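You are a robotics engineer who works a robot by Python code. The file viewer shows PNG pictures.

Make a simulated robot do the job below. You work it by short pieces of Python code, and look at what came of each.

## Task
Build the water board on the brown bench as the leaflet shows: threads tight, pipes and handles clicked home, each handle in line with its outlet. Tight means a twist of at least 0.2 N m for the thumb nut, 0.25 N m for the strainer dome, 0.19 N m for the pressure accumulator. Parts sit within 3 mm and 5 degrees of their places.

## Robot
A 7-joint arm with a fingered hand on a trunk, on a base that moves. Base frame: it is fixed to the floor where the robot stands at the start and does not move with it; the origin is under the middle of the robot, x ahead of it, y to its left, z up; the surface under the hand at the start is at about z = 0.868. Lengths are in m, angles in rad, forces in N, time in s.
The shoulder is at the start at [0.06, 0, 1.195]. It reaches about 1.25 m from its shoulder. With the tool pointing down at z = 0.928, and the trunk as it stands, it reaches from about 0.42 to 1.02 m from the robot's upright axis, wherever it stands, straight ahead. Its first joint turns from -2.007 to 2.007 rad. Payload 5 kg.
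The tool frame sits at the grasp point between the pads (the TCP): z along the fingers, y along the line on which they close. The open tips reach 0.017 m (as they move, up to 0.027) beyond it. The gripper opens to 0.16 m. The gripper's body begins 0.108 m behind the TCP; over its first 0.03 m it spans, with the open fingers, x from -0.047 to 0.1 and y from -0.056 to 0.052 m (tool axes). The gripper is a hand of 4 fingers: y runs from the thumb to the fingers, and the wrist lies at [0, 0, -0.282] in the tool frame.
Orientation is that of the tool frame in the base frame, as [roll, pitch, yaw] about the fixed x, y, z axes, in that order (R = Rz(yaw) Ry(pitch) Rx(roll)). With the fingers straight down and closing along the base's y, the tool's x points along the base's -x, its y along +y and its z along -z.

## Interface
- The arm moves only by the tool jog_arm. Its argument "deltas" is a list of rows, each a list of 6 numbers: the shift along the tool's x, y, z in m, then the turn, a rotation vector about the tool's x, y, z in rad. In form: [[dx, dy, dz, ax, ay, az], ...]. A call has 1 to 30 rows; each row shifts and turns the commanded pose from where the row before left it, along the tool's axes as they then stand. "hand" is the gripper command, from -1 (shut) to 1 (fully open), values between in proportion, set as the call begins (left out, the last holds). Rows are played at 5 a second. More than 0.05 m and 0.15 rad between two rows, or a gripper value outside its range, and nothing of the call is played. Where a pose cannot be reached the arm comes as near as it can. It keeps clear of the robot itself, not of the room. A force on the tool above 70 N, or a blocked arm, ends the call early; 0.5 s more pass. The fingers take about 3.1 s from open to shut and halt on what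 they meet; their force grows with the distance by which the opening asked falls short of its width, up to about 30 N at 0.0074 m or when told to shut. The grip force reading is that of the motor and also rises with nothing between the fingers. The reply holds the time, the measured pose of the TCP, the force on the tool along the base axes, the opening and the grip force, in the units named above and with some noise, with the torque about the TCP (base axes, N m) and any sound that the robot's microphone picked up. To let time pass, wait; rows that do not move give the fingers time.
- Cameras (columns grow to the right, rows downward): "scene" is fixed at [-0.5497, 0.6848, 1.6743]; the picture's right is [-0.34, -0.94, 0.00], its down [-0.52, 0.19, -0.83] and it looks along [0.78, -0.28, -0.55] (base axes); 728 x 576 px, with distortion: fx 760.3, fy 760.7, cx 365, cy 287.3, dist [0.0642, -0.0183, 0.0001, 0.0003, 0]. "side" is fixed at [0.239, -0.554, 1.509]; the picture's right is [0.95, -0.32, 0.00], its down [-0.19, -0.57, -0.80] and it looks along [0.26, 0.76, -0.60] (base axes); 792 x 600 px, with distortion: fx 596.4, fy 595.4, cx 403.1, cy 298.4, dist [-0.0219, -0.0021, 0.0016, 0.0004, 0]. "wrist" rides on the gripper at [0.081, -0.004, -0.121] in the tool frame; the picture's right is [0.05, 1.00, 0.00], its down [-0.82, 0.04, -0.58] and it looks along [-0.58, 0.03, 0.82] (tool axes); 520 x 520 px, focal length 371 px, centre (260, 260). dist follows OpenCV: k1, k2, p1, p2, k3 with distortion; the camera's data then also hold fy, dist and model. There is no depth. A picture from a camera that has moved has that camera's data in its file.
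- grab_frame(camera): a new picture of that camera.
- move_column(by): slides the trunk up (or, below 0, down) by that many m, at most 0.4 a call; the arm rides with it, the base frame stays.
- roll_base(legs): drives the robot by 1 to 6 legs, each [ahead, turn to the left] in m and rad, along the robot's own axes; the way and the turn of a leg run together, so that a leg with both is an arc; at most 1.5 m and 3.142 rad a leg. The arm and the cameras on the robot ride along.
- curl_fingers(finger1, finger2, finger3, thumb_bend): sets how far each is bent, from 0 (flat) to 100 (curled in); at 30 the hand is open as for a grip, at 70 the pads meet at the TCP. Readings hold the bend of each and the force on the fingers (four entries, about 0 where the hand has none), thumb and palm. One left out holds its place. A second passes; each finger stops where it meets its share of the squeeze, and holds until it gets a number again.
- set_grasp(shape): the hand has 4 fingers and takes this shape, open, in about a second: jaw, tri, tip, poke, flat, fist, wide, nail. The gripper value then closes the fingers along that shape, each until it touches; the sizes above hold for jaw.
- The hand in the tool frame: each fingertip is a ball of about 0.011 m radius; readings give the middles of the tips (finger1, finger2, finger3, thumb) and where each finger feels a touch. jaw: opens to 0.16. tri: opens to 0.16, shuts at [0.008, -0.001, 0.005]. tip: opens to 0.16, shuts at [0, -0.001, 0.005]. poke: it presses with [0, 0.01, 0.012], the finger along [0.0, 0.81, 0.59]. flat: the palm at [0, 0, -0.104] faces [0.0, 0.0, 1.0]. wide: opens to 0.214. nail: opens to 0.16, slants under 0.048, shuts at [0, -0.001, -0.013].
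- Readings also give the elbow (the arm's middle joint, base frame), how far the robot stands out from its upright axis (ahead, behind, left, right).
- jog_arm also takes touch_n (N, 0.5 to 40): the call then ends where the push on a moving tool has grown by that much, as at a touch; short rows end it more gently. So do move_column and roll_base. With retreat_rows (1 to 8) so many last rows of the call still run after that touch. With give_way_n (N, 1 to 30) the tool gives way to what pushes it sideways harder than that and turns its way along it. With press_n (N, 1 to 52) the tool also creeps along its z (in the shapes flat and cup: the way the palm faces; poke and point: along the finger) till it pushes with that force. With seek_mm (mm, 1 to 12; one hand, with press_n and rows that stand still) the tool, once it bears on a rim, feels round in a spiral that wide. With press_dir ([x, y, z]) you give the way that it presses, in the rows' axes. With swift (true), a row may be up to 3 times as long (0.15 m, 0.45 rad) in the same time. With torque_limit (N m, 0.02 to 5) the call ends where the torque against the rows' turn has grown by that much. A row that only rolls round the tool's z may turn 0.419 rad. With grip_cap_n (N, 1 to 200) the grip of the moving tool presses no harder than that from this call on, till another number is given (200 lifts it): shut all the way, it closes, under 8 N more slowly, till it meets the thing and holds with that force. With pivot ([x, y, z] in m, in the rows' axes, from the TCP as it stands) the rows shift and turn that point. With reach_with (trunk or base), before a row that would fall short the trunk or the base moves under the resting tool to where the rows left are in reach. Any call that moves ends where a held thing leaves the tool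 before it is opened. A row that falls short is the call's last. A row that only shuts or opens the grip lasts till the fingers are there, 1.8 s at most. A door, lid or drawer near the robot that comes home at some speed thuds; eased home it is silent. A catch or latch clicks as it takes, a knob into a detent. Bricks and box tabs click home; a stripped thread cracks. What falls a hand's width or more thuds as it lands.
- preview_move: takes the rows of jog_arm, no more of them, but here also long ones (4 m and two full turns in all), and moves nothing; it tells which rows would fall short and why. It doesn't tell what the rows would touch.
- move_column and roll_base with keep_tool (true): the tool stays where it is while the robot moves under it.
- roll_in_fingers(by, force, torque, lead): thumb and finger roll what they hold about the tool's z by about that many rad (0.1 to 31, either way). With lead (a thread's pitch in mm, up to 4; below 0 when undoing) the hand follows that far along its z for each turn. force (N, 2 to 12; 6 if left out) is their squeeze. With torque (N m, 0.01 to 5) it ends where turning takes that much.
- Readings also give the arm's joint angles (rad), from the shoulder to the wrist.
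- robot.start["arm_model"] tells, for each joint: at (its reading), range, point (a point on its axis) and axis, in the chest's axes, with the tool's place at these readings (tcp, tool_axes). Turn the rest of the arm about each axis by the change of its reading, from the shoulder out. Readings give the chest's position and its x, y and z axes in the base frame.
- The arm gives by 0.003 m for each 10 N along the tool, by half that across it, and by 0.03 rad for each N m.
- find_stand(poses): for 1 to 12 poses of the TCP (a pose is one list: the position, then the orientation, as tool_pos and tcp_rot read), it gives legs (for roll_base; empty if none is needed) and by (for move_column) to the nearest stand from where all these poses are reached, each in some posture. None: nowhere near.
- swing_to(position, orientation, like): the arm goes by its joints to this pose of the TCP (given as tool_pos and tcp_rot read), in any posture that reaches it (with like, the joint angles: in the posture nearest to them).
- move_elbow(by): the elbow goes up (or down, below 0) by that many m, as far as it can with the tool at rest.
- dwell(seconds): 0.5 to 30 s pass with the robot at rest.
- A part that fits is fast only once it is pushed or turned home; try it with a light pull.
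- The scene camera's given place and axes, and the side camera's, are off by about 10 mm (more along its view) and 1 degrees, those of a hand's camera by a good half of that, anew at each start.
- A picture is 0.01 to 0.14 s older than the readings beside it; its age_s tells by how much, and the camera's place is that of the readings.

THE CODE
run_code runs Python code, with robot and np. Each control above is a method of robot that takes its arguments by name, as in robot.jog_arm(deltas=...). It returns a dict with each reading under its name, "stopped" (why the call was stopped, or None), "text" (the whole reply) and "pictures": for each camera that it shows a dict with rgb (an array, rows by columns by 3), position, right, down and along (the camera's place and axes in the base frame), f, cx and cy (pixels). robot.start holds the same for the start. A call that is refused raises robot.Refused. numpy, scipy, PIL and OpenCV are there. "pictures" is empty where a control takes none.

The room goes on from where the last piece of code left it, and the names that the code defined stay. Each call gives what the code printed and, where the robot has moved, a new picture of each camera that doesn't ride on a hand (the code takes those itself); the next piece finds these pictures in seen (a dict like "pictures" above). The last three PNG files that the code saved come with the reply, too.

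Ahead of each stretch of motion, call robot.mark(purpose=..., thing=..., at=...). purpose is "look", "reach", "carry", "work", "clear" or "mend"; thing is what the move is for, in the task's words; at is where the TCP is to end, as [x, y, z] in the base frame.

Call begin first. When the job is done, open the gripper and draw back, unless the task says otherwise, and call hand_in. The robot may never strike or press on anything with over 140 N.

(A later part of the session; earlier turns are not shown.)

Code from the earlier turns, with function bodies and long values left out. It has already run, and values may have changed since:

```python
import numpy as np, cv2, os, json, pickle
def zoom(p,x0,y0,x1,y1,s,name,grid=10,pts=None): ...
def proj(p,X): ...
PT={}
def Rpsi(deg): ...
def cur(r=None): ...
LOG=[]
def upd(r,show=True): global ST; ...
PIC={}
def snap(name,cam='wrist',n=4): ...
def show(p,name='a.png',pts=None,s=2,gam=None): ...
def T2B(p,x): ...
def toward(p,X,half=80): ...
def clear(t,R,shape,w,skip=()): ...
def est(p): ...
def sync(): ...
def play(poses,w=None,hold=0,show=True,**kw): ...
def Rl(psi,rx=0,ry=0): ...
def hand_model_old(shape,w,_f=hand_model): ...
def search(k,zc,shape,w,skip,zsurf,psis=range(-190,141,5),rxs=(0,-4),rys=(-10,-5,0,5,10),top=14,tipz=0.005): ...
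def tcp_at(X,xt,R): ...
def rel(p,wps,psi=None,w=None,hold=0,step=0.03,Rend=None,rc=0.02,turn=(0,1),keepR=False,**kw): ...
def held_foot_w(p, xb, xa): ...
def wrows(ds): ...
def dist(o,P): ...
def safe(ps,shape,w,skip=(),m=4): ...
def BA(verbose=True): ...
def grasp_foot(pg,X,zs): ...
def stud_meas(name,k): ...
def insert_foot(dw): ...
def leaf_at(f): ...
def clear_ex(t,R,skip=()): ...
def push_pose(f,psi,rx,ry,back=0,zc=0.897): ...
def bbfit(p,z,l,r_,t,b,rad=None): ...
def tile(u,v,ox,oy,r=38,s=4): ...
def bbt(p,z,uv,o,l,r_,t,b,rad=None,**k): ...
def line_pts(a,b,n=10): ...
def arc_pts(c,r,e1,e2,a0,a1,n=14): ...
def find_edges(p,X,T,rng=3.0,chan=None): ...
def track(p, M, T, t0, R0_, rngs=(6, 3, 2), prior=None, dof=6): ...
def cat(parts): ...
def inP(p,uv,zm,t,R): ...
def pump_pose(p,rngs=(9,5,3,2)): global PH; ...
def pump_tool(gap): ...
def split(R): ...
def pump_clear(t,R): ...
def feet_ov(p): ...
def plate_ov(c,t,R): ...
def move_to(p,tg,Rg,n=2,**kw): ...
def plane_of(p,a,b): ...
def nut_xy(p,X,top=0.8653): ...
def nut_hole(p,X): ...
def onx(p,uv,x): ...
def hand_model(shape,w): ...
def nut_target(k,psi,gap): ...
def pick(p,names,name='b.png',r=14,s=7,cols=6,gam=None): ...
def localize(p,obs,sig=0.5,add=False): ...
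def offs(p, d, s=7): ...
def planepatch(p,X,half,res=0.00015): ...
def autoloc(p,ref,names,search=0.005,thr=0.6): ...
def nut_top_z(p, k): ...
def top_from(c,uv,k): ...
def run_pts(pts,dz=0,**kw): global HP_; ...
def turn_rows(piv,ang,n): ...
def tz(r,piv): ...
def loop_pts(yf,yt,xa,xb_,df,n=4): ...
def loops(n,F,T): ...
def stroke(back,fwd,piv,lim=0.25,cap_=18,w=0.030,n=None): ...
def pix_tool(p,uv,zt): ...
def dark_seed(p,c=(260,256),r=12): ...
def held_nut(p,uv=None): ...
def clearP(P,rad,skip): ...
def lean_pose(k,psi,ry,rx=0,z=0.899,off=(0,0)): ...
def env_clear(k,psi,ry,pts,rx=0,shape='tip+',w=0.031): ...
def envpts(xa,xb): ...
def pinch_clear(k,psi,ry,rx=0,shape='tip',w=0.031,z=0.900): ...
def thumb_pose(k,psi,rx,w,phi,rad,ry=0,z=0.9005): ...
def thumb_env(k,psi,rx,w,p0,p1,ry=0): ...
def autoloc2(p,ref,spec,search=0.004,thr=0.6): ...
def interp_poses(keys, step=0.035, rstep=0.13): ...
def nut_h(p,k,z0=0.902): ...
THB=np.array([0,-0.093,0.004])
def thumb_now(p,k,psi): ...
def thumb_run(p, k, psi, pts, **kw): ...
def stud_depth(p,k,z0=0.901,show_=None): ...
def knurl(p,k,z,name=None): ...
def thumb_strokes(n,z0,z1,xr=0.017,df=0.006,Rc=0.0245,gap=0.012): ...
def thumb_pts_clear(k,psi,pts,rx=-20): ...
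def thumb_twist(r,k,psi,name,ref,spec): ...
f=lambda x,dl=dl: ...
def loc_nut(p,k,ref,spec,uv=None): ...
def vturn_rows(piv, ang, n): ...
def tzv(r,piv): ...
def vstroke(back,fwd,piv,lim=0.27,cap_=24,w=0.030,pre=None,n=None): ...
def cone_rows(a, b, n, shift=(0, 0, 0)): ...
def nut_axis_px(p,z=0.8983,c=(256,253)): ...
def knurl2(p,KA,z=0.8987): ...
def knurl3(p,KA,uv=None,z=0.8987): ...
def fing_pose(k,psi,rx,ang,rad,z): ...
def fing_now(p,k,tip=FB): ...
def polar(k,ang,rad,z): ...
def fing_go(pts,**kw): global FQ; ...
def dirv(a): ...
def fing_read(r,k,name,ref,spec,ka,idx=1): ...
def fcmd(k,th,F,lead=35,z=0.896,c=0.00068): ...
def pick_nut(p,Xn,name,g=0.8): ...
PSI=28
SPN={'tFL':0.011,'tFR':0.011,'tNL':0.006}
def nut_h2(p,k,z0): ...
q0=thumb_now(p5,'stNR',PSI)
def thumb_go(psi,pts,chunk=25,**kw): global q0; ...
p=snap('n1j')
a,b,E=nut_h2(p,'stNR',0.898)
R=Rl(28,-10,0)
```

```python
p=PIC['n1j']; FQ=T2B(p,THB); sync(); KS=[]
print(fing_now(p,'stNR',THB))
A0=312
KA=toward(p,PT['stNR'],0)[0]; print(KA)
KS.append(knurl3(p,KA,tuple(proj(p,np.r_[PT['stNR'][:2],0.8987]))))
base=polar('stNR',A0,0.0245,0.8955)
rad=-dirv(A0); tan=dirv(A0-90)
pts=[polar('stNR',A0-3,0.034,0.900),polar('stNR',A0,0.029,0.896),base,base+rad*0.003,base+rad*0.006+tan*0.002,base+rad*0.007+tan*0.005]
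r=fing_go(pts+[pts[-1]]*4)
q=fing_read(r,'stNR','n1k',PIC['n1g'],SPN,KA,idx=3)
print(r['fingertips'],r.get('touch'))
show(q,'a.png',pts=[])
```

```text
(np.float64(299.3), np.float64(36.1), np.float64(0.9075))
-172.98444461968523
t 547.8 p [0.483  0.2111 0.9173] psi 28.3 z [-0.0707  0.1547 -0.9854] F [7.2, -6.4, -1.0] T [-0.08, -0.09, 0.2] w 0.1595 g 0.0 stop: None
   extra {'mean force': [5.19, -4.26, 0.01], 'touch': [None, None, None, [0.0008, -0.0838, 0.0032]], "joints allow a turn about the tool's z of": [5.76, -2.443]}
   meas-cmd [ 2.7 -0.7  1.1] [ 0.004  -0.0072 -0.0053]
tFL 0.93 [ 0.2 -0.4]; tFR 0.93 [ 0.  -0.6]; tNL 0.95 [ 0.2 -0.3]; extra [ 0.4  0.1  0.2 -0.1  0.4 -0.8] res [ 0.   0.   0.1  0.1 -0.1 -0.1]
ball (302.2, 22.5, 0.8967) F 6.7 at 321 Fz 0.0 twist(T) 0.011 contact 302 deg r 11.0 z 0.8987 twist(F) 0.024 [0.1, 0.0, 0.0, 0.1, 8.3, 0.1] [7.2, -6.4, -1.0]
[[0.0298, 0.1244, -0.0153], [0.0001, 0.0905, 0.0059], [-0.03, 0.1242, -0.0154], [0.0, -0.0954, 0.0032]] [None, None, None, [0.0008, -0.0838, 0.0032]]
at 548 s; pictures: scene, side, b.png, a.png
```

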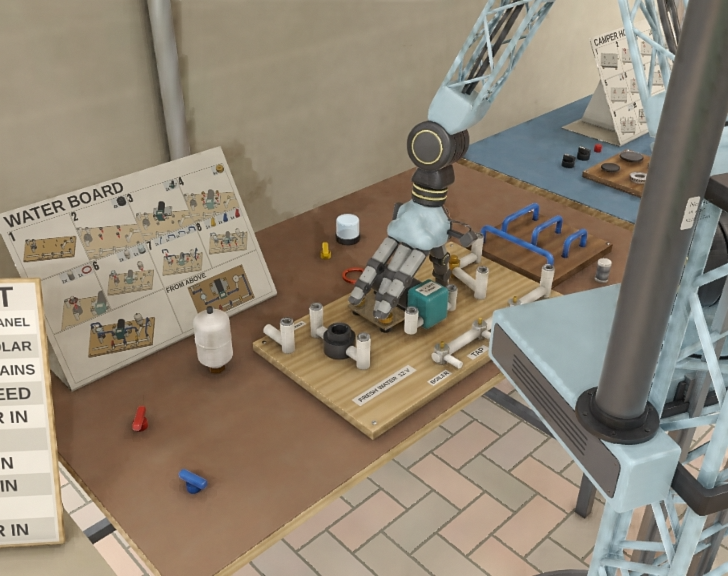

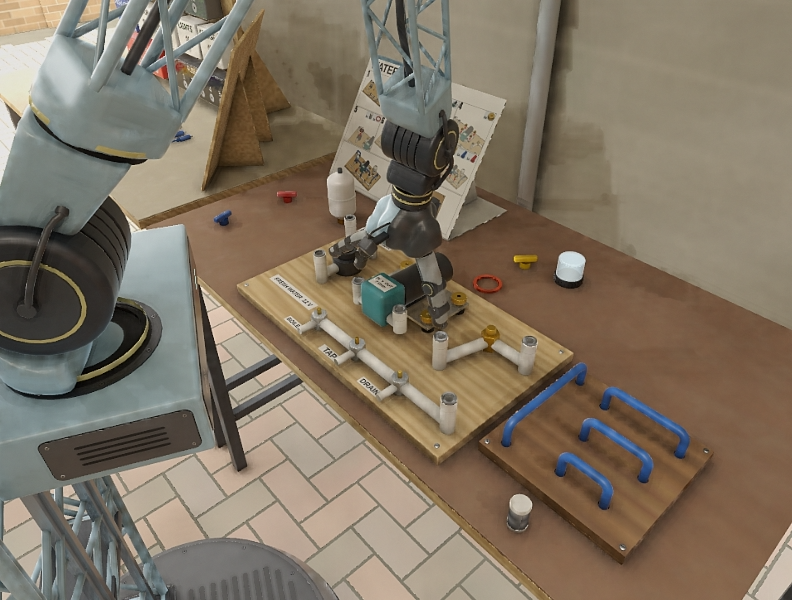

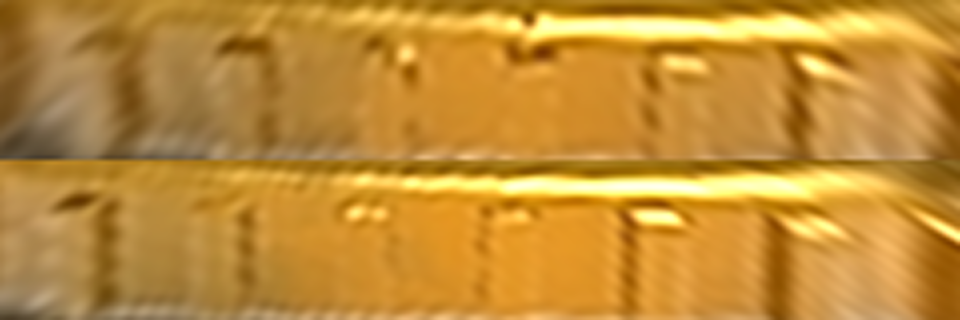

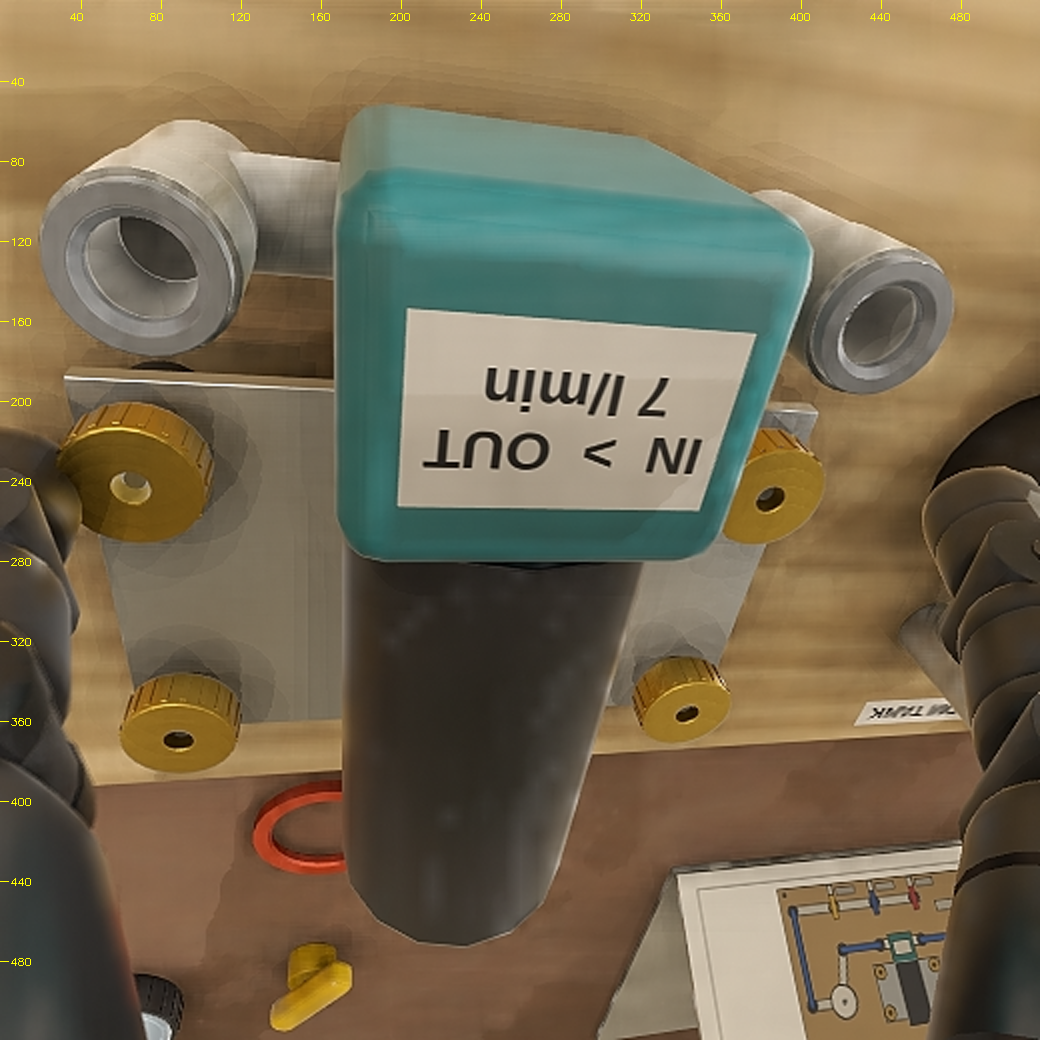

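```python
X=FQ.copy()
pts=[X+dirv(122)*0.002+dirv(212)*0.001+[0,0,-0.0005],X+dirv(122)*0.004+dirv(212)*0.003+[0,0,-0.001],X+dirv(122)*0.005+dirv(212)*0.006+[0,0,-0.0012]]
r=fing_go(pts+[pts[-1]]*4)
q=fing_read(r,'stNR','n1l',PIC['n1g'],SPN,KA,idx=3)
print(r['fingertips'],r.get('touch'))
```

```text
t 552.5 p [0.4749 0.2086 0.9158] psi 27.5 z [-0.069   0.1455 -0.987 ] F [6.6, -15.4, 2.0] T [-0.36, -0.19, -0.17] w 0.1595 g 0.1 stop: None
   extra {'mean force': [6.83, -13.65, 1.41], 'touch': [None, None, None, [-0.004, -0.0852, 0.003]], "joints allow a turn about the tool's z of": [5.76, -2.443]}
   meas-cmd [ 1.7 -4.1  0.5] [ 0.0121 -0.0027  0.0097]
tFL 0.89 [0.4 0.7]; tFR 0.87 [ 0.4 -0.3]; tNL 0.94 [-0.2  0.7]; extra [-0.2 -0.   1.   0.1 -0.  -1.1] res [ 0.1 -0.1  0.2  0.1 -0.3 -0.1]
ball (276.1, 20.8, 0.896) F 15.3 at 297 Fz 1.4 twist(T) -0.032 contact 280 deg r 11.8 z 0.8985 twist(F) 0.053 [0.0, 0.0, 0.0, 0.0, 15.4, 0.0] [6.6, -15.4, 2.0]
[[0.0298, 0.1244, -0.0153], [0.0001, 0.0905, 0.0059], [-0.03, 0.1242, -0.0154], [0.0, -0.0936, 0.0041]] [None, None, None, [-0.004, -0.0852, 0.003]]
at 552 s; pictures: scene, side, b.png
```

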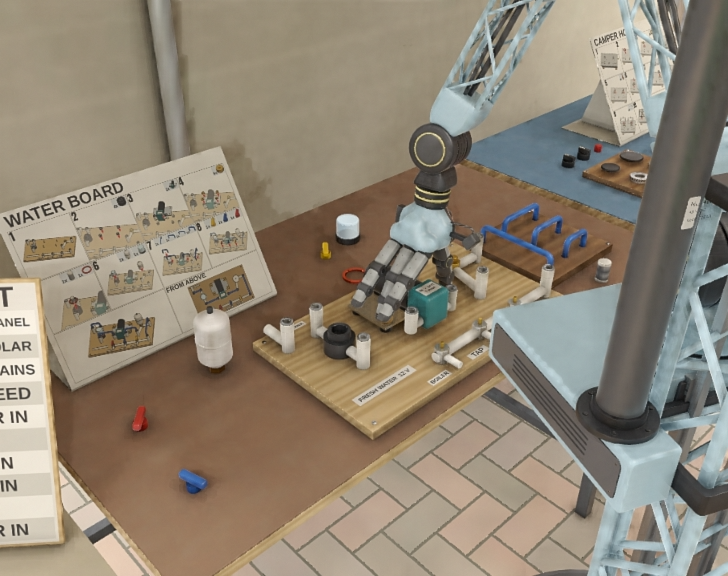

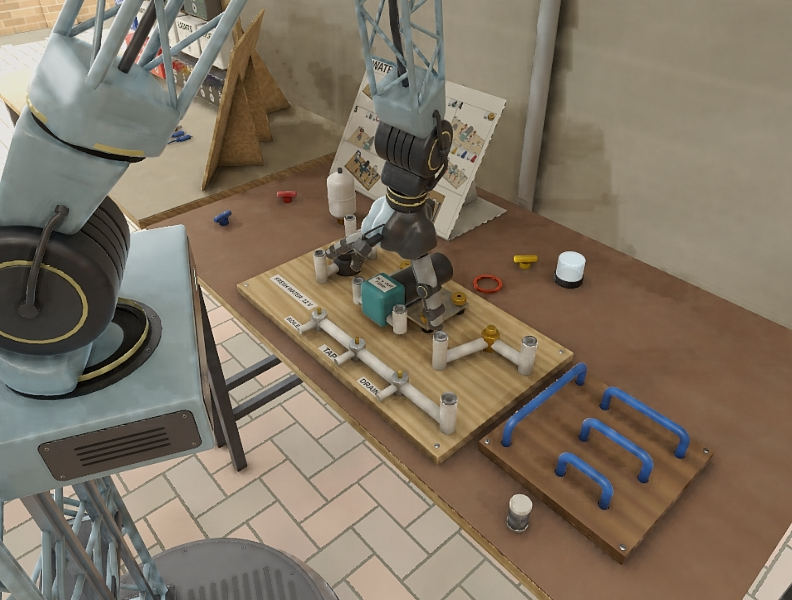

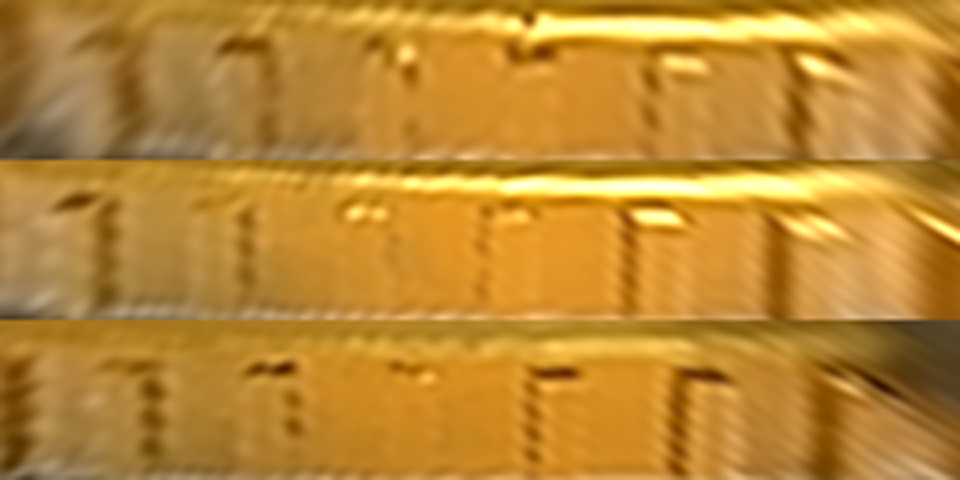

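```python
def q2b(q,k='stNR',psi=28):
    X=PT[k]+Rpsi(psi)@np.r_[q[:2],0]; X[2]=q[2]; return X
def b2q(X,k='stNR',psi=28):
    d=Rpsi(psi).T@(X-PT[k]); return np.array([d[0],d[1],X[2]])
print(b2q(FQ))
S=thumb_strokes(2,0.897,0.897,xr=0.018,df=0.009)
for s in S: print(np.round(s,4))
pts=[q2b(s) for s in [(0.018,-0.0076,0.896)]+S[6:8]]+[q2b(s) for s in S[:8]]+[q2b(s) for s in S[8:11]]+[q2b((0.003,-0.0135,0.896))]
r=fing_go(pts+[pts[-1]]*4)
q=fing_read(r,'stNR','n1m',PIC['n1g'],SPN,KA,idx=3)
print(r['fingertips'],r.get('touch'),nut_h2(q,'stNR',0.898)[1])
```

```text
[ 0.007  -0.0136  0.8943]
[-0.023  -0.0246  0.899 ]
[-0.018  -0.0076  0.898 ]
[-0.009  -0.0138  0.8975]
[ 0.     -0.0155  0.8972]
[ 0.009  -0.0138  0.8971]
[ 0.018  -0.0076  0.897 ]
[ 0.02   -0.0276  0.902 ]
[ 0.     -0.0365  0.904 ]
[-0.023  -0.0246  0.899 ]
[-0.018  -0.0076  0.898 ]
[-0.009  -0.0138  0.8975]
[ 0.     -0.0155  0.8972]
[ 0.009  -0.0138  0.8971]
[ 0.018  -0.0076  0.897 ]
[ 0.02   -0.0276  0.902 ]
[ 0.     -0.0365  0.904 ]
t 556.8 p [0.48   0.2123 0.9183] psi 28.3 z [-0.0695  0.1486 -0.9864] F [9.8, -10.7, 2.1] T [-0.3, -0.28, 0.27] w 0.1602 g 0.1 stop: None
   extra {'mean force': [8.74, -7.35, 1.71], 'touch': [None, None, None, [-0.0011, -0.0878, 0.0042]], "joints allow a turn about the tool's z of": [5.76, -2.443]}
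   meas-cmd [ 2.9 -1.4  1.2] [ 0.006  -0.003  -0.0051]
tFL 0.91 [0.4 0.6]; tFR 0.90 [ 0.9 -0.3]; tNL 0.95 [0.  0.4]; extra [-0.  -0.1  1.   0.2  0.2 -0. ] res [-0.   0.   0.2 -0.1 -0.1 -0. ]
ball (298.6, 20.9, 0.8999) F 11.4 at 320 Fz 1.7 twist(T) -0.044 contact 304 deg r 11.4 z 0.8988 twist(F) 0.035 [0.0, 0.0, 0.0, 0.1, 13.9, 0.0] [9.8, -10.7, 2.1]
[[0.0298, 0.1244, -0.0153], [0.0001, 0.0905, 0.0059], [-0.03, 0.1242, -0.0154], [0.0002, -0.0971, 0.0015]] [None, None, None, [-0.0011, -0.0878, 0.0042]] (np.float64(0.8982958873223137), array([-0. , -0.3]))
at 557 s; pictures: scene, side, b.png
```

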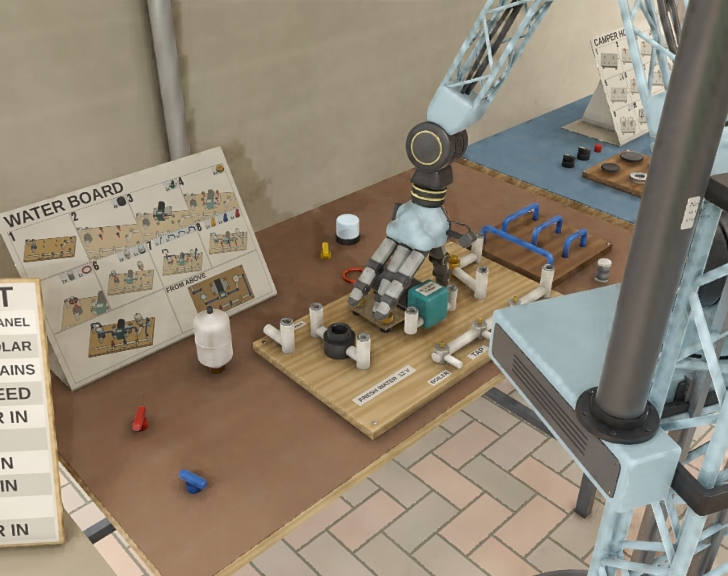

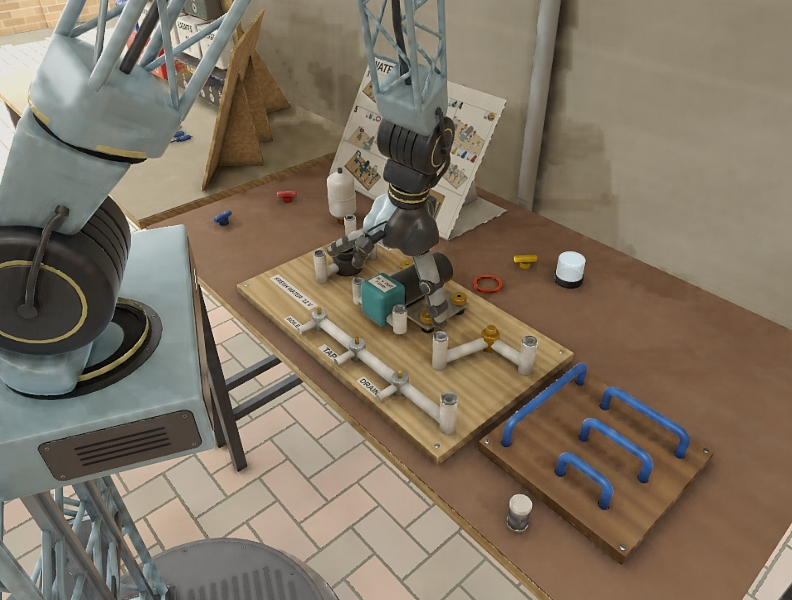

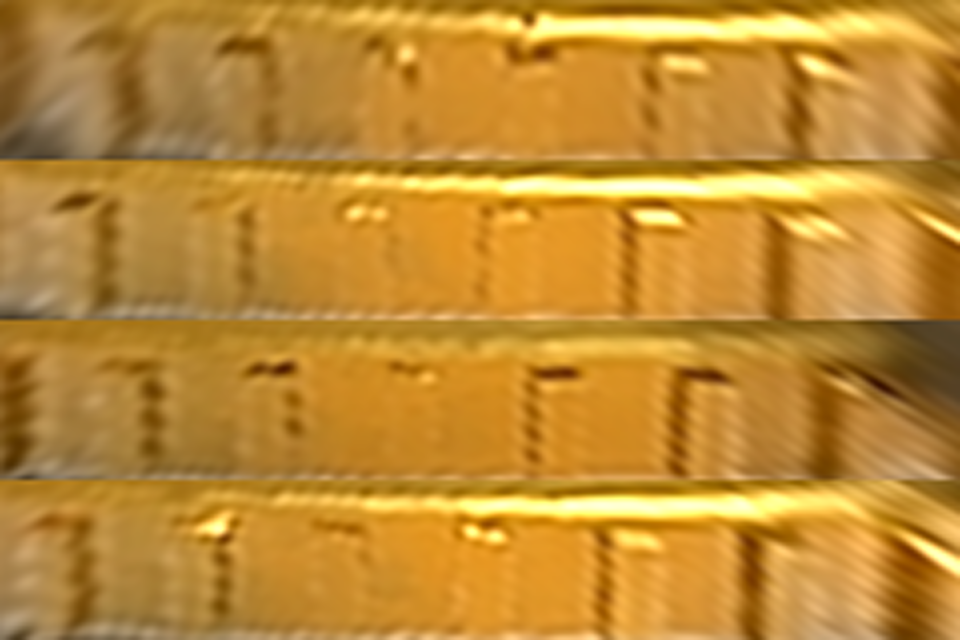

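```python
X=FQ.copy()
pts=[X+dirv(208)*0.002+dirv(118)*0.001+[0,0,-0.001],X+dirv(208)*0.005+dirv(118)*0.002+[0,0,-0.002]]
r=fing_go(pts+[pts[-1]]*5)
def fread(r,name,k='stNR',idx=3):
    r2=dict(r); r2.pop('mean force',None)
    return fing_read(r2,k,name,PIC['n1g'],SPN,KA,idx=idx)
q=fread(r,'n1n')
print(r['fingertips'],r.get('touch'),nut_h2(q,'stNR',0.898)[1], b2q(FQ))
zoom(q,20,180,140,400,5,'a.png')
```

```text
t 558.4 p [0.477  0.2086 0.9178] psi 28.2 z [-0.0661  0.1381 -0.9882] F [13.5, -17.9, 2.9] T [-0.6, -0.36, 0.21] w 0.1602 g 0.0 stop: None
   extra {'mean force': [13.07, -15.73, 2.88], 'touch': [None, None, None, [-0.0003, -0.0862, 0.0053]], "joints allow a turn about the tool's z of": [5.76, -2.443]}
   meas-cmd [ 4.5 -4.1  2.4] [ 0.0155 -0.0003 -0.0035]
tFL 0.89 [0.6 1.2]; tFR 0.91 [0.4 0.7]; tNL 0.95 [0.3 1.3]; extra [-0.6 -0.5  0.   0.3 -0.5 -0.9] res [ 0.2 -0.  -0.   0.1 -0.2 -0.2]
ball (283.8, 20.7, 0.8994) F 22.4 at 307 Fz 2.9 twist(T) 0.078 contact 274 deg r 11.9 z 0.8981 twist(F) 0.145 [0.1, 0.0, 0.0, 0.1, 21.6, 0.0] [13.5, -17.9, 2.9]
[[0.0298, 0.1244, -0.0153], [0.0001, 0.0905, 0.0059], [-0.03, 0.1242, -0.0154], [0.0004, -0.095, 0.0027]] [None, None, None, [-0.0003, -0.0862, 0.0053]] (np.float64(0.8979821456814571), array([-0. , -0.2])) [ 0.008  -0.0115  0.894 ]
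at 558 s; pictures: scene, side, b.png, a.png
```

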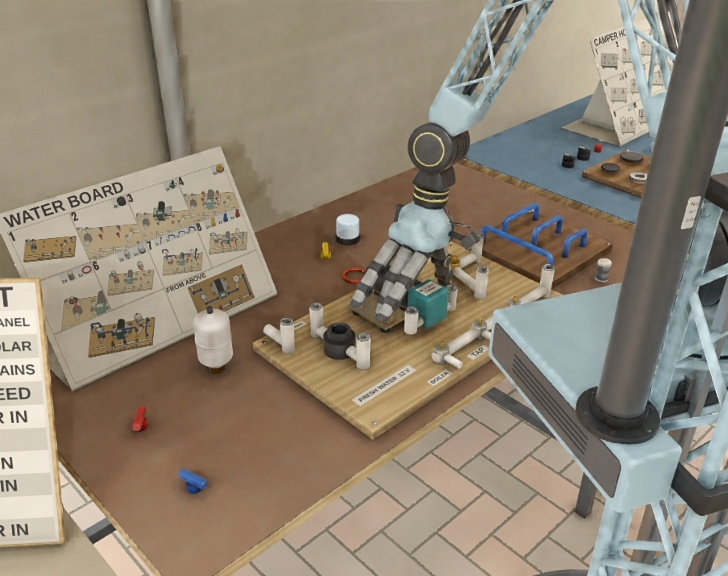

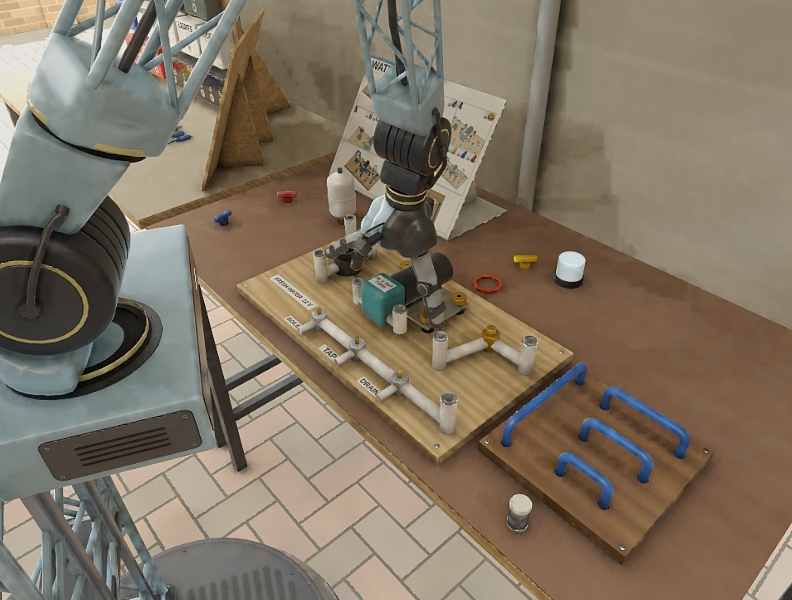

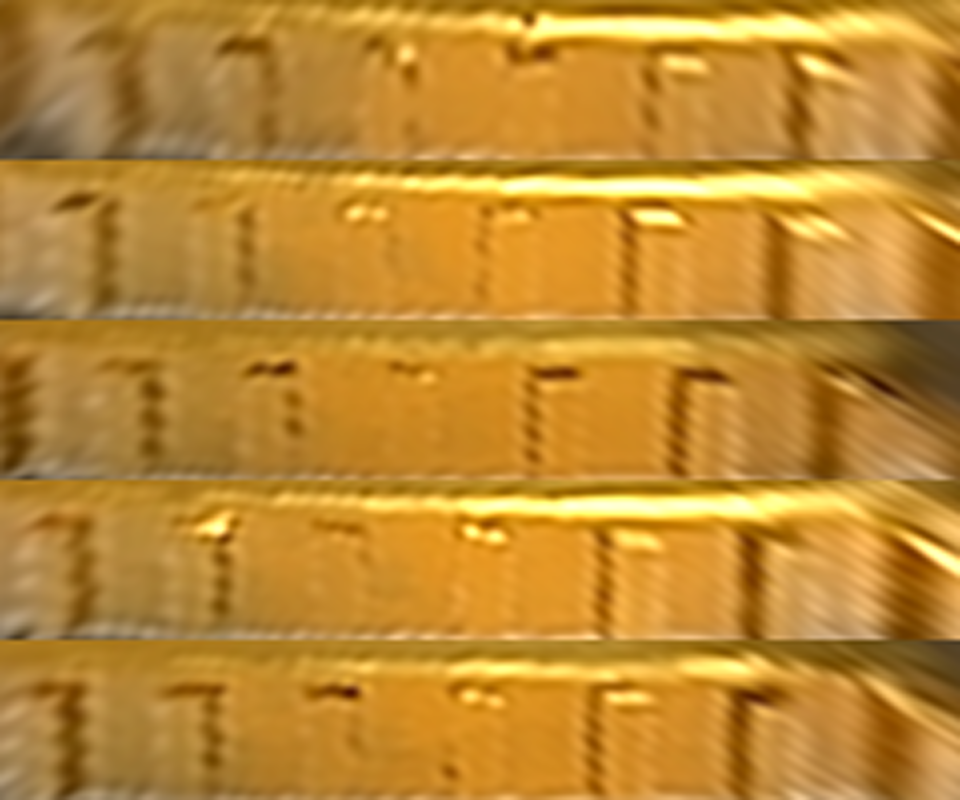

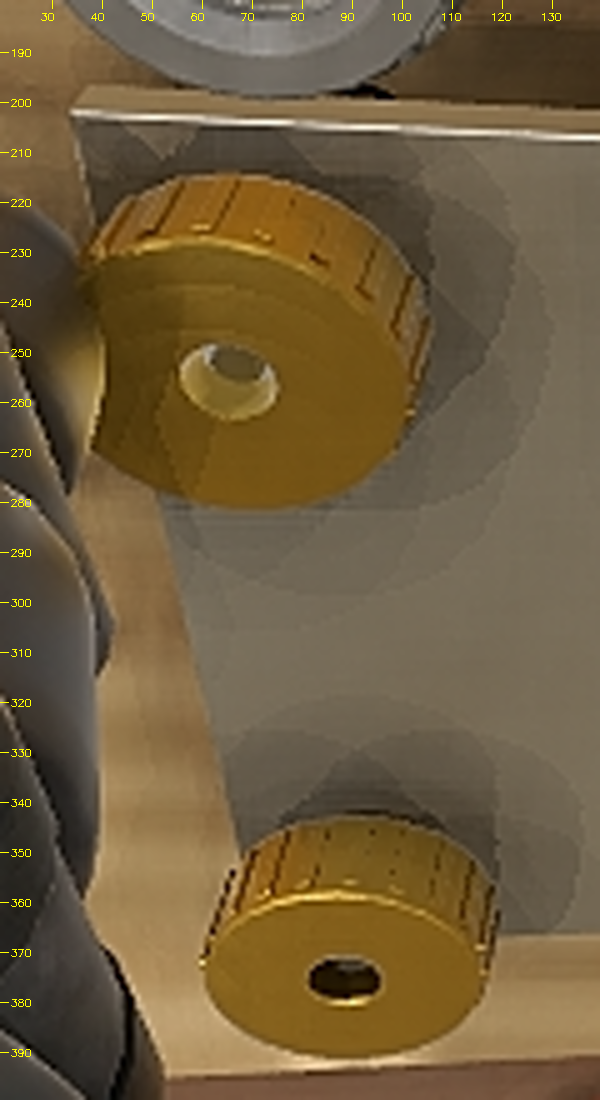

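```python
X=FQ.copy()
pts=[X+dirv(208)*0.001+dirv(118)*0.0012+[0,0,-0.0015],X+dirv(208)*0.003+dirv(118)*0.002+[0,0,-0.0025]]
r=fing_go(pts+[pts[-1]]*5)
q=fread(r,'n1o')
print(r['fingertips'],r.get('touch'), b2q(FQ))
```

```text
t 559.8 p [0.4734 0.2071 0.9163] psi 28.0 z [-0.0604  0.1333 -0.9892] F [15.2, -21.4, 5.5] T [-0.71, -0.42, 0.13] w 0.1597 g 0.1 stop: None
   extra {'mean force': [14.65, -21.16, 5.59], 'touch': [None, None, None, [-0.0011, -0.0835, 0.0041]], "joints allow a turn about the tool's z of": [5.76, -2.443]}
   meas-cmd [ 3.4 -5.   2.8] [ 0.0186 -0.003   0.002 ]
tFL 0.89 [0.7 0. ]; tFR 0.87 [ 0.9 -1. ]; tNL 0.93 [ 0.3 -0.2]; extra [ 0.6 -0.   1.1  0.3  0.6 -0.8] res [-0.1 -0.   0.3  0.1 -0.1 -0.1]
ball (273.3, 21.8, 0.8971) F 26.2 at 305 Fz 5.5 twist(T) 0.128 contact 255 deg r 11.9 z 0.8985 twist(F) 0.239 [0.1, 0.0, 0.1, 0.0, 25.0, 0.0] [15.2, -21.4, 5.5]
[[0.0298, 0.1244, -0.0153], [0.0001, 0.0905, 0.0059], [-0.03, 0.1242, -0.0154], [-0.0006, -0.0946, 0.0038]] [None, None, None, [-0.0011, -0.0835, 0.0041]] [ 0.011  -0.0095  0.8915]
at 560 s; pictures: scene, side, b.png
```

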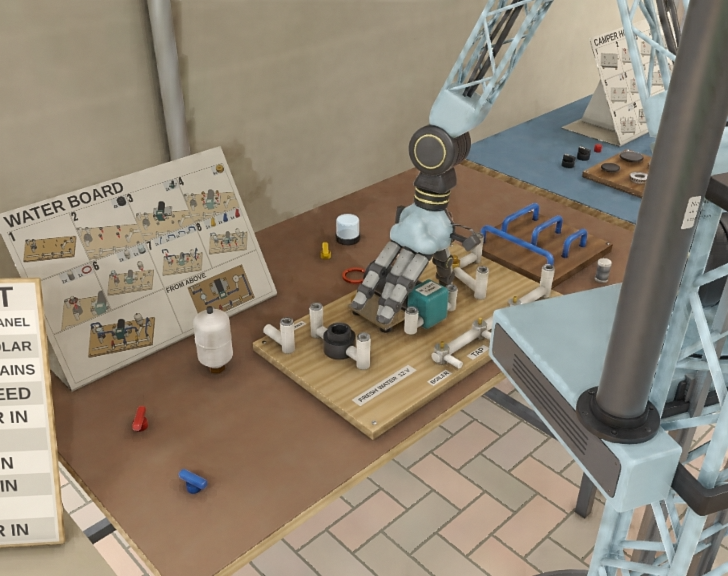

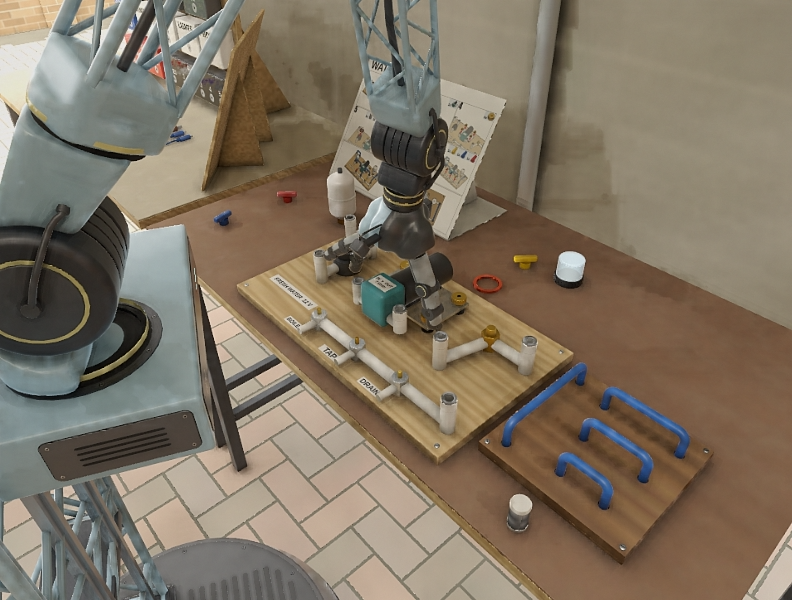

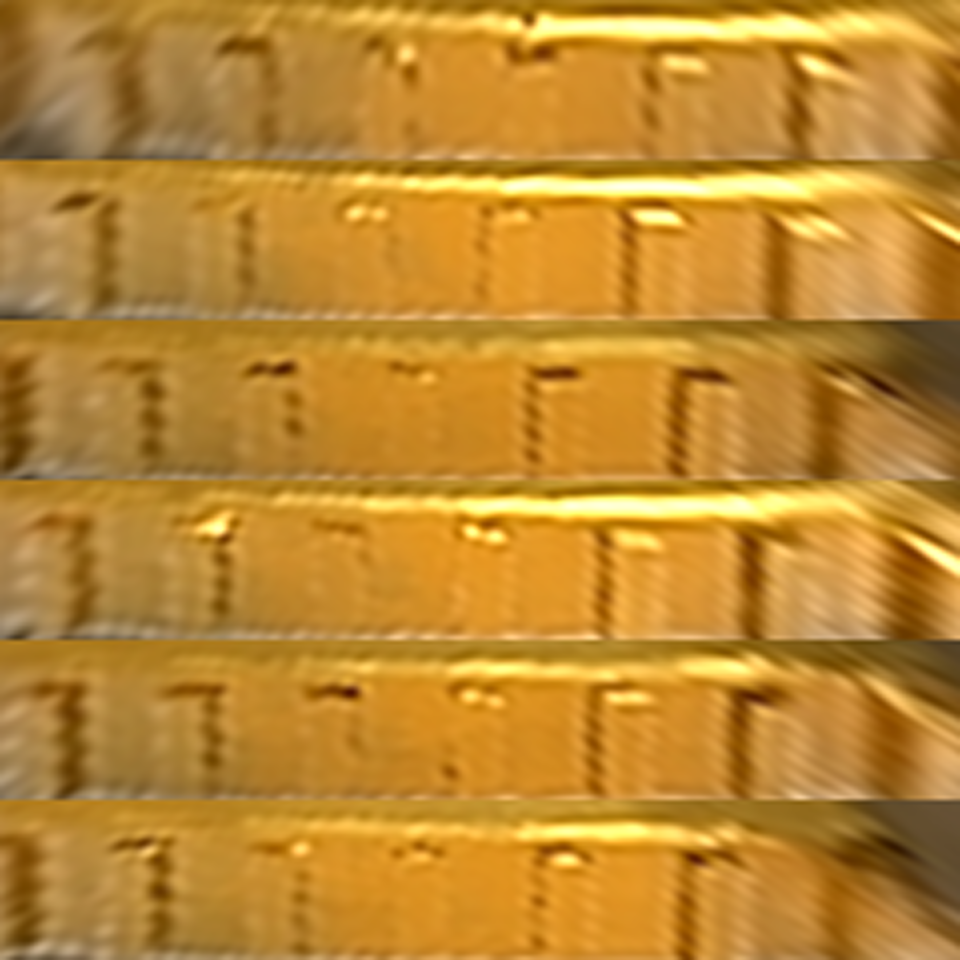

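```python
X=FQ.copy()
pts=[X+dirv(208)*0.0005+dirv(118)*0.0013,X+dirv(208)*0.0012+dirv(118)*0.0026]
r=fing_go(pts+[pts[-1]]*5)
q=fread(r,'n1p')
print(r['fingertips'],r.get('touch'), b2q(FQ))
rr=[upd(robot.dwell(seconds=0.5),False)] if False else []
```

```text
t 561.3 p [0.4702 0.2088 0.9153] psi 27.8 z [-0.0605  0.1343 -0.9891] F [13.4, -22.5, 4.3] T [-0.74, -0.41, 0.01] w 0.1596 g 0.0 stop: None
   extra {'mean force': [13.33, -22.94, 5.3], 'touch': [None, None, None, [-0.0033, -0.0856, 0.0034]], "joints allow a turn about the tool's z of": [5.76, -2.443]}
   meas-cmd [ 1.6 -3.8  1.1] [ 0.013  -0.0027  0.0045]
tFL 0.73 [3.  1.2]; tFR 0.87 [ 4.  -0.6]; tNL 0.79 [2.1 0.9]; extra [ 0.9 -1.5  1.2  1.2  1.2 -0. ] res [-0.   0.1  0.2 -0.2 -0.1 -0.1]
ball (267.9, 20.6, 0.8978) F 26.2 at 301 Fz 4.3 twist(T) 0.180 contact 258 deg r 10.9 z 0.8986 twist(F) 0.194 [0.1, 0.0, 0.0, 0.0, 24.9, 0.1] [13.4, -22.5, 4.3]
[[0.0298, 0.1244, -0.0153], [0.0001, 0.0905, 0.0059], [-0.03, 0.1242, -0.0154], [-0.0003, -0.0951, 0.0028]] [None, None, None, [-0.0033, -0.0856, 0.0034]] [ 0.0122 -0.0069  0.8915]
at 561 s; pictures: scene, side, b.png
```

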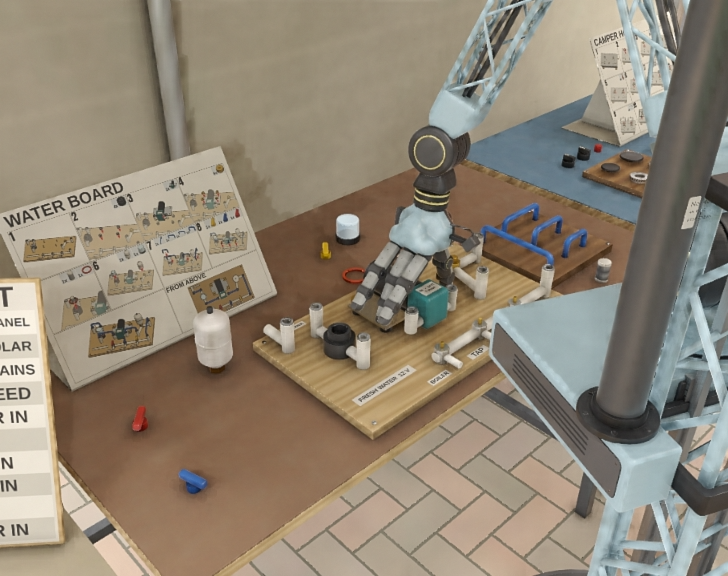

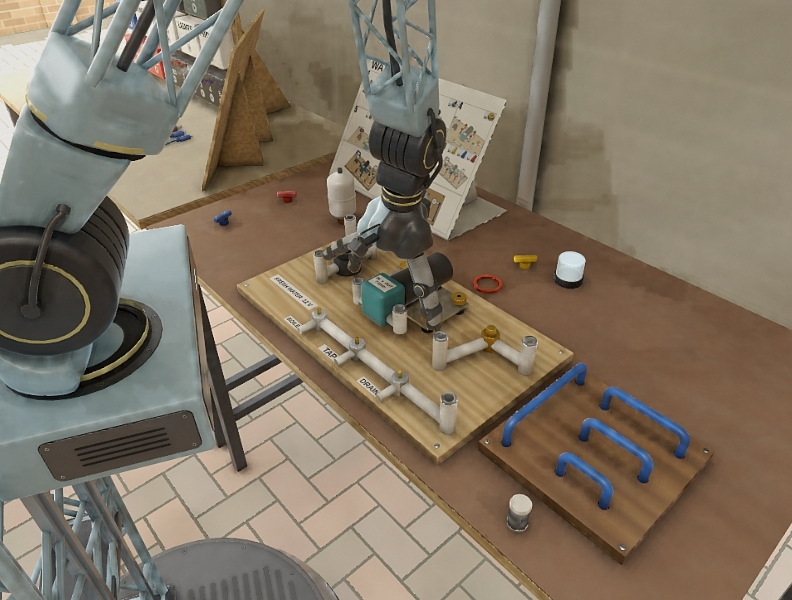

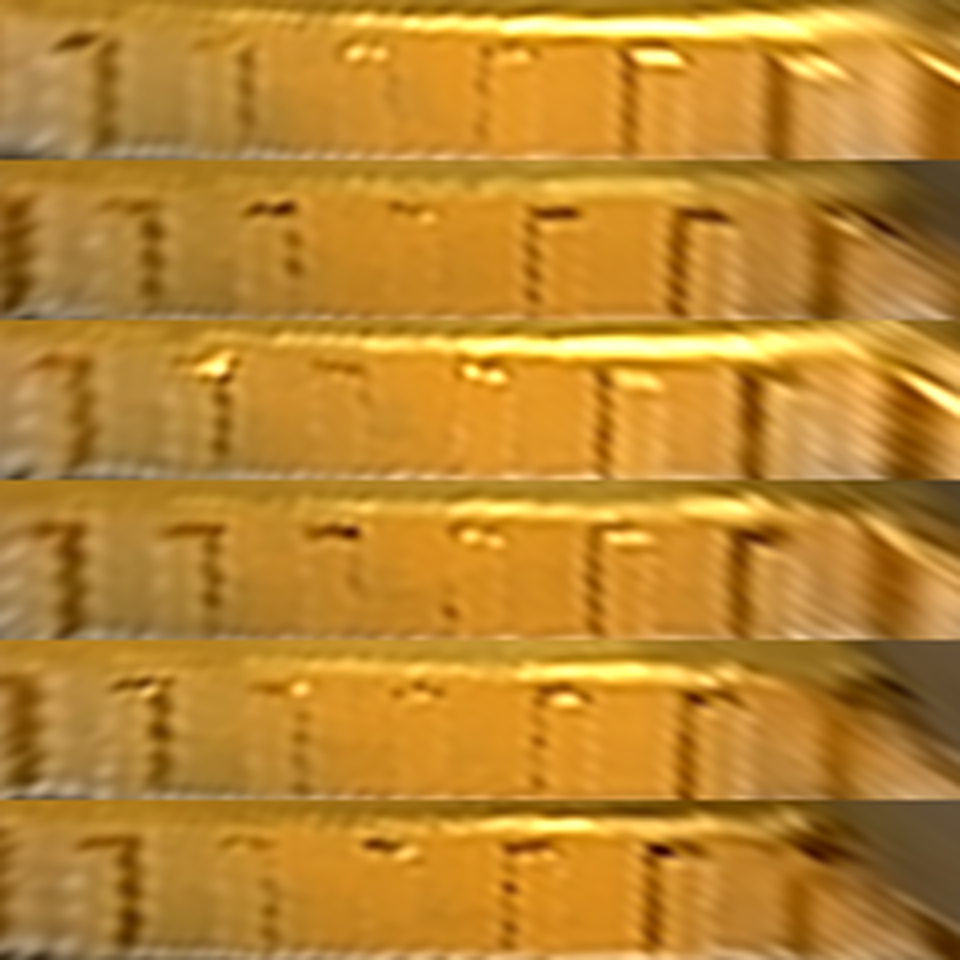

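```python
X=FQ.copy()
pts=[X+dirv(208)*0.0007+dirv(118)*0.0015,X+dirv(208)*0.0015+dirv(118)*0.003]
r=fing_go(pts+[pts[-1]]*5)
q=fread(r,'n1q')
print(r['fingertips'],r.get('touch'), b2q(FQ))
show(q,'a.png',pts=[])
```

```text
t 563.2 p [0.458 0.214 0.916] psi 25.7 z [-0.0721  0.1384 -0.9878] F [-6.1, -14.7, 4.1] T [-0.52, -0.04, -1.15] w 0.1598 g 0.0 stop: None
   extra {'mean force': [-5.18, -18.44, 4.0], 'touch': [None, None, None, [-0.01, -0.0854, 0.003]], "joints allow a turn about the tool's z of": [5.76, -2.443]}
   meas-cmd [-8.2  0.4  1.5] [0.0008 0.0063 0.0401]
tFL 0.75 [2.1 1.8]; tFR 0.62 [2.4 0.7]; tNL 0.81 [1.5 1.6]; extra [-0.3 -1.3  0.2  0.9 -0.2 -0.3] res [ 0.1 -0.  -0.   0.  -0.1 -0.1]
ball (212.6, 22.2, 0.8945) F 15.9 at 247 Fz 4.1 twist(T) 0.086 contact 203 deg r 12.0 z 0.8977 twist(F) 0.133 [0.1, 0.1, 0.0, 0.0, 14.3, 0.0] [-6.1, -14.7, 4.1]
[[0.0298, 0.1244, -0.0153], [0.0001, 0.0905, 0.0059], [-0.03, 0.1242, -0.0154], [-0.0001, -0.089, 0.0057]] [None, None, None, [-0.01, -0.0854, 0.003]] [ 0.0137 -0.0039  0.8915]
at 563 s; pictures: scene, side, b.png, a.png
```

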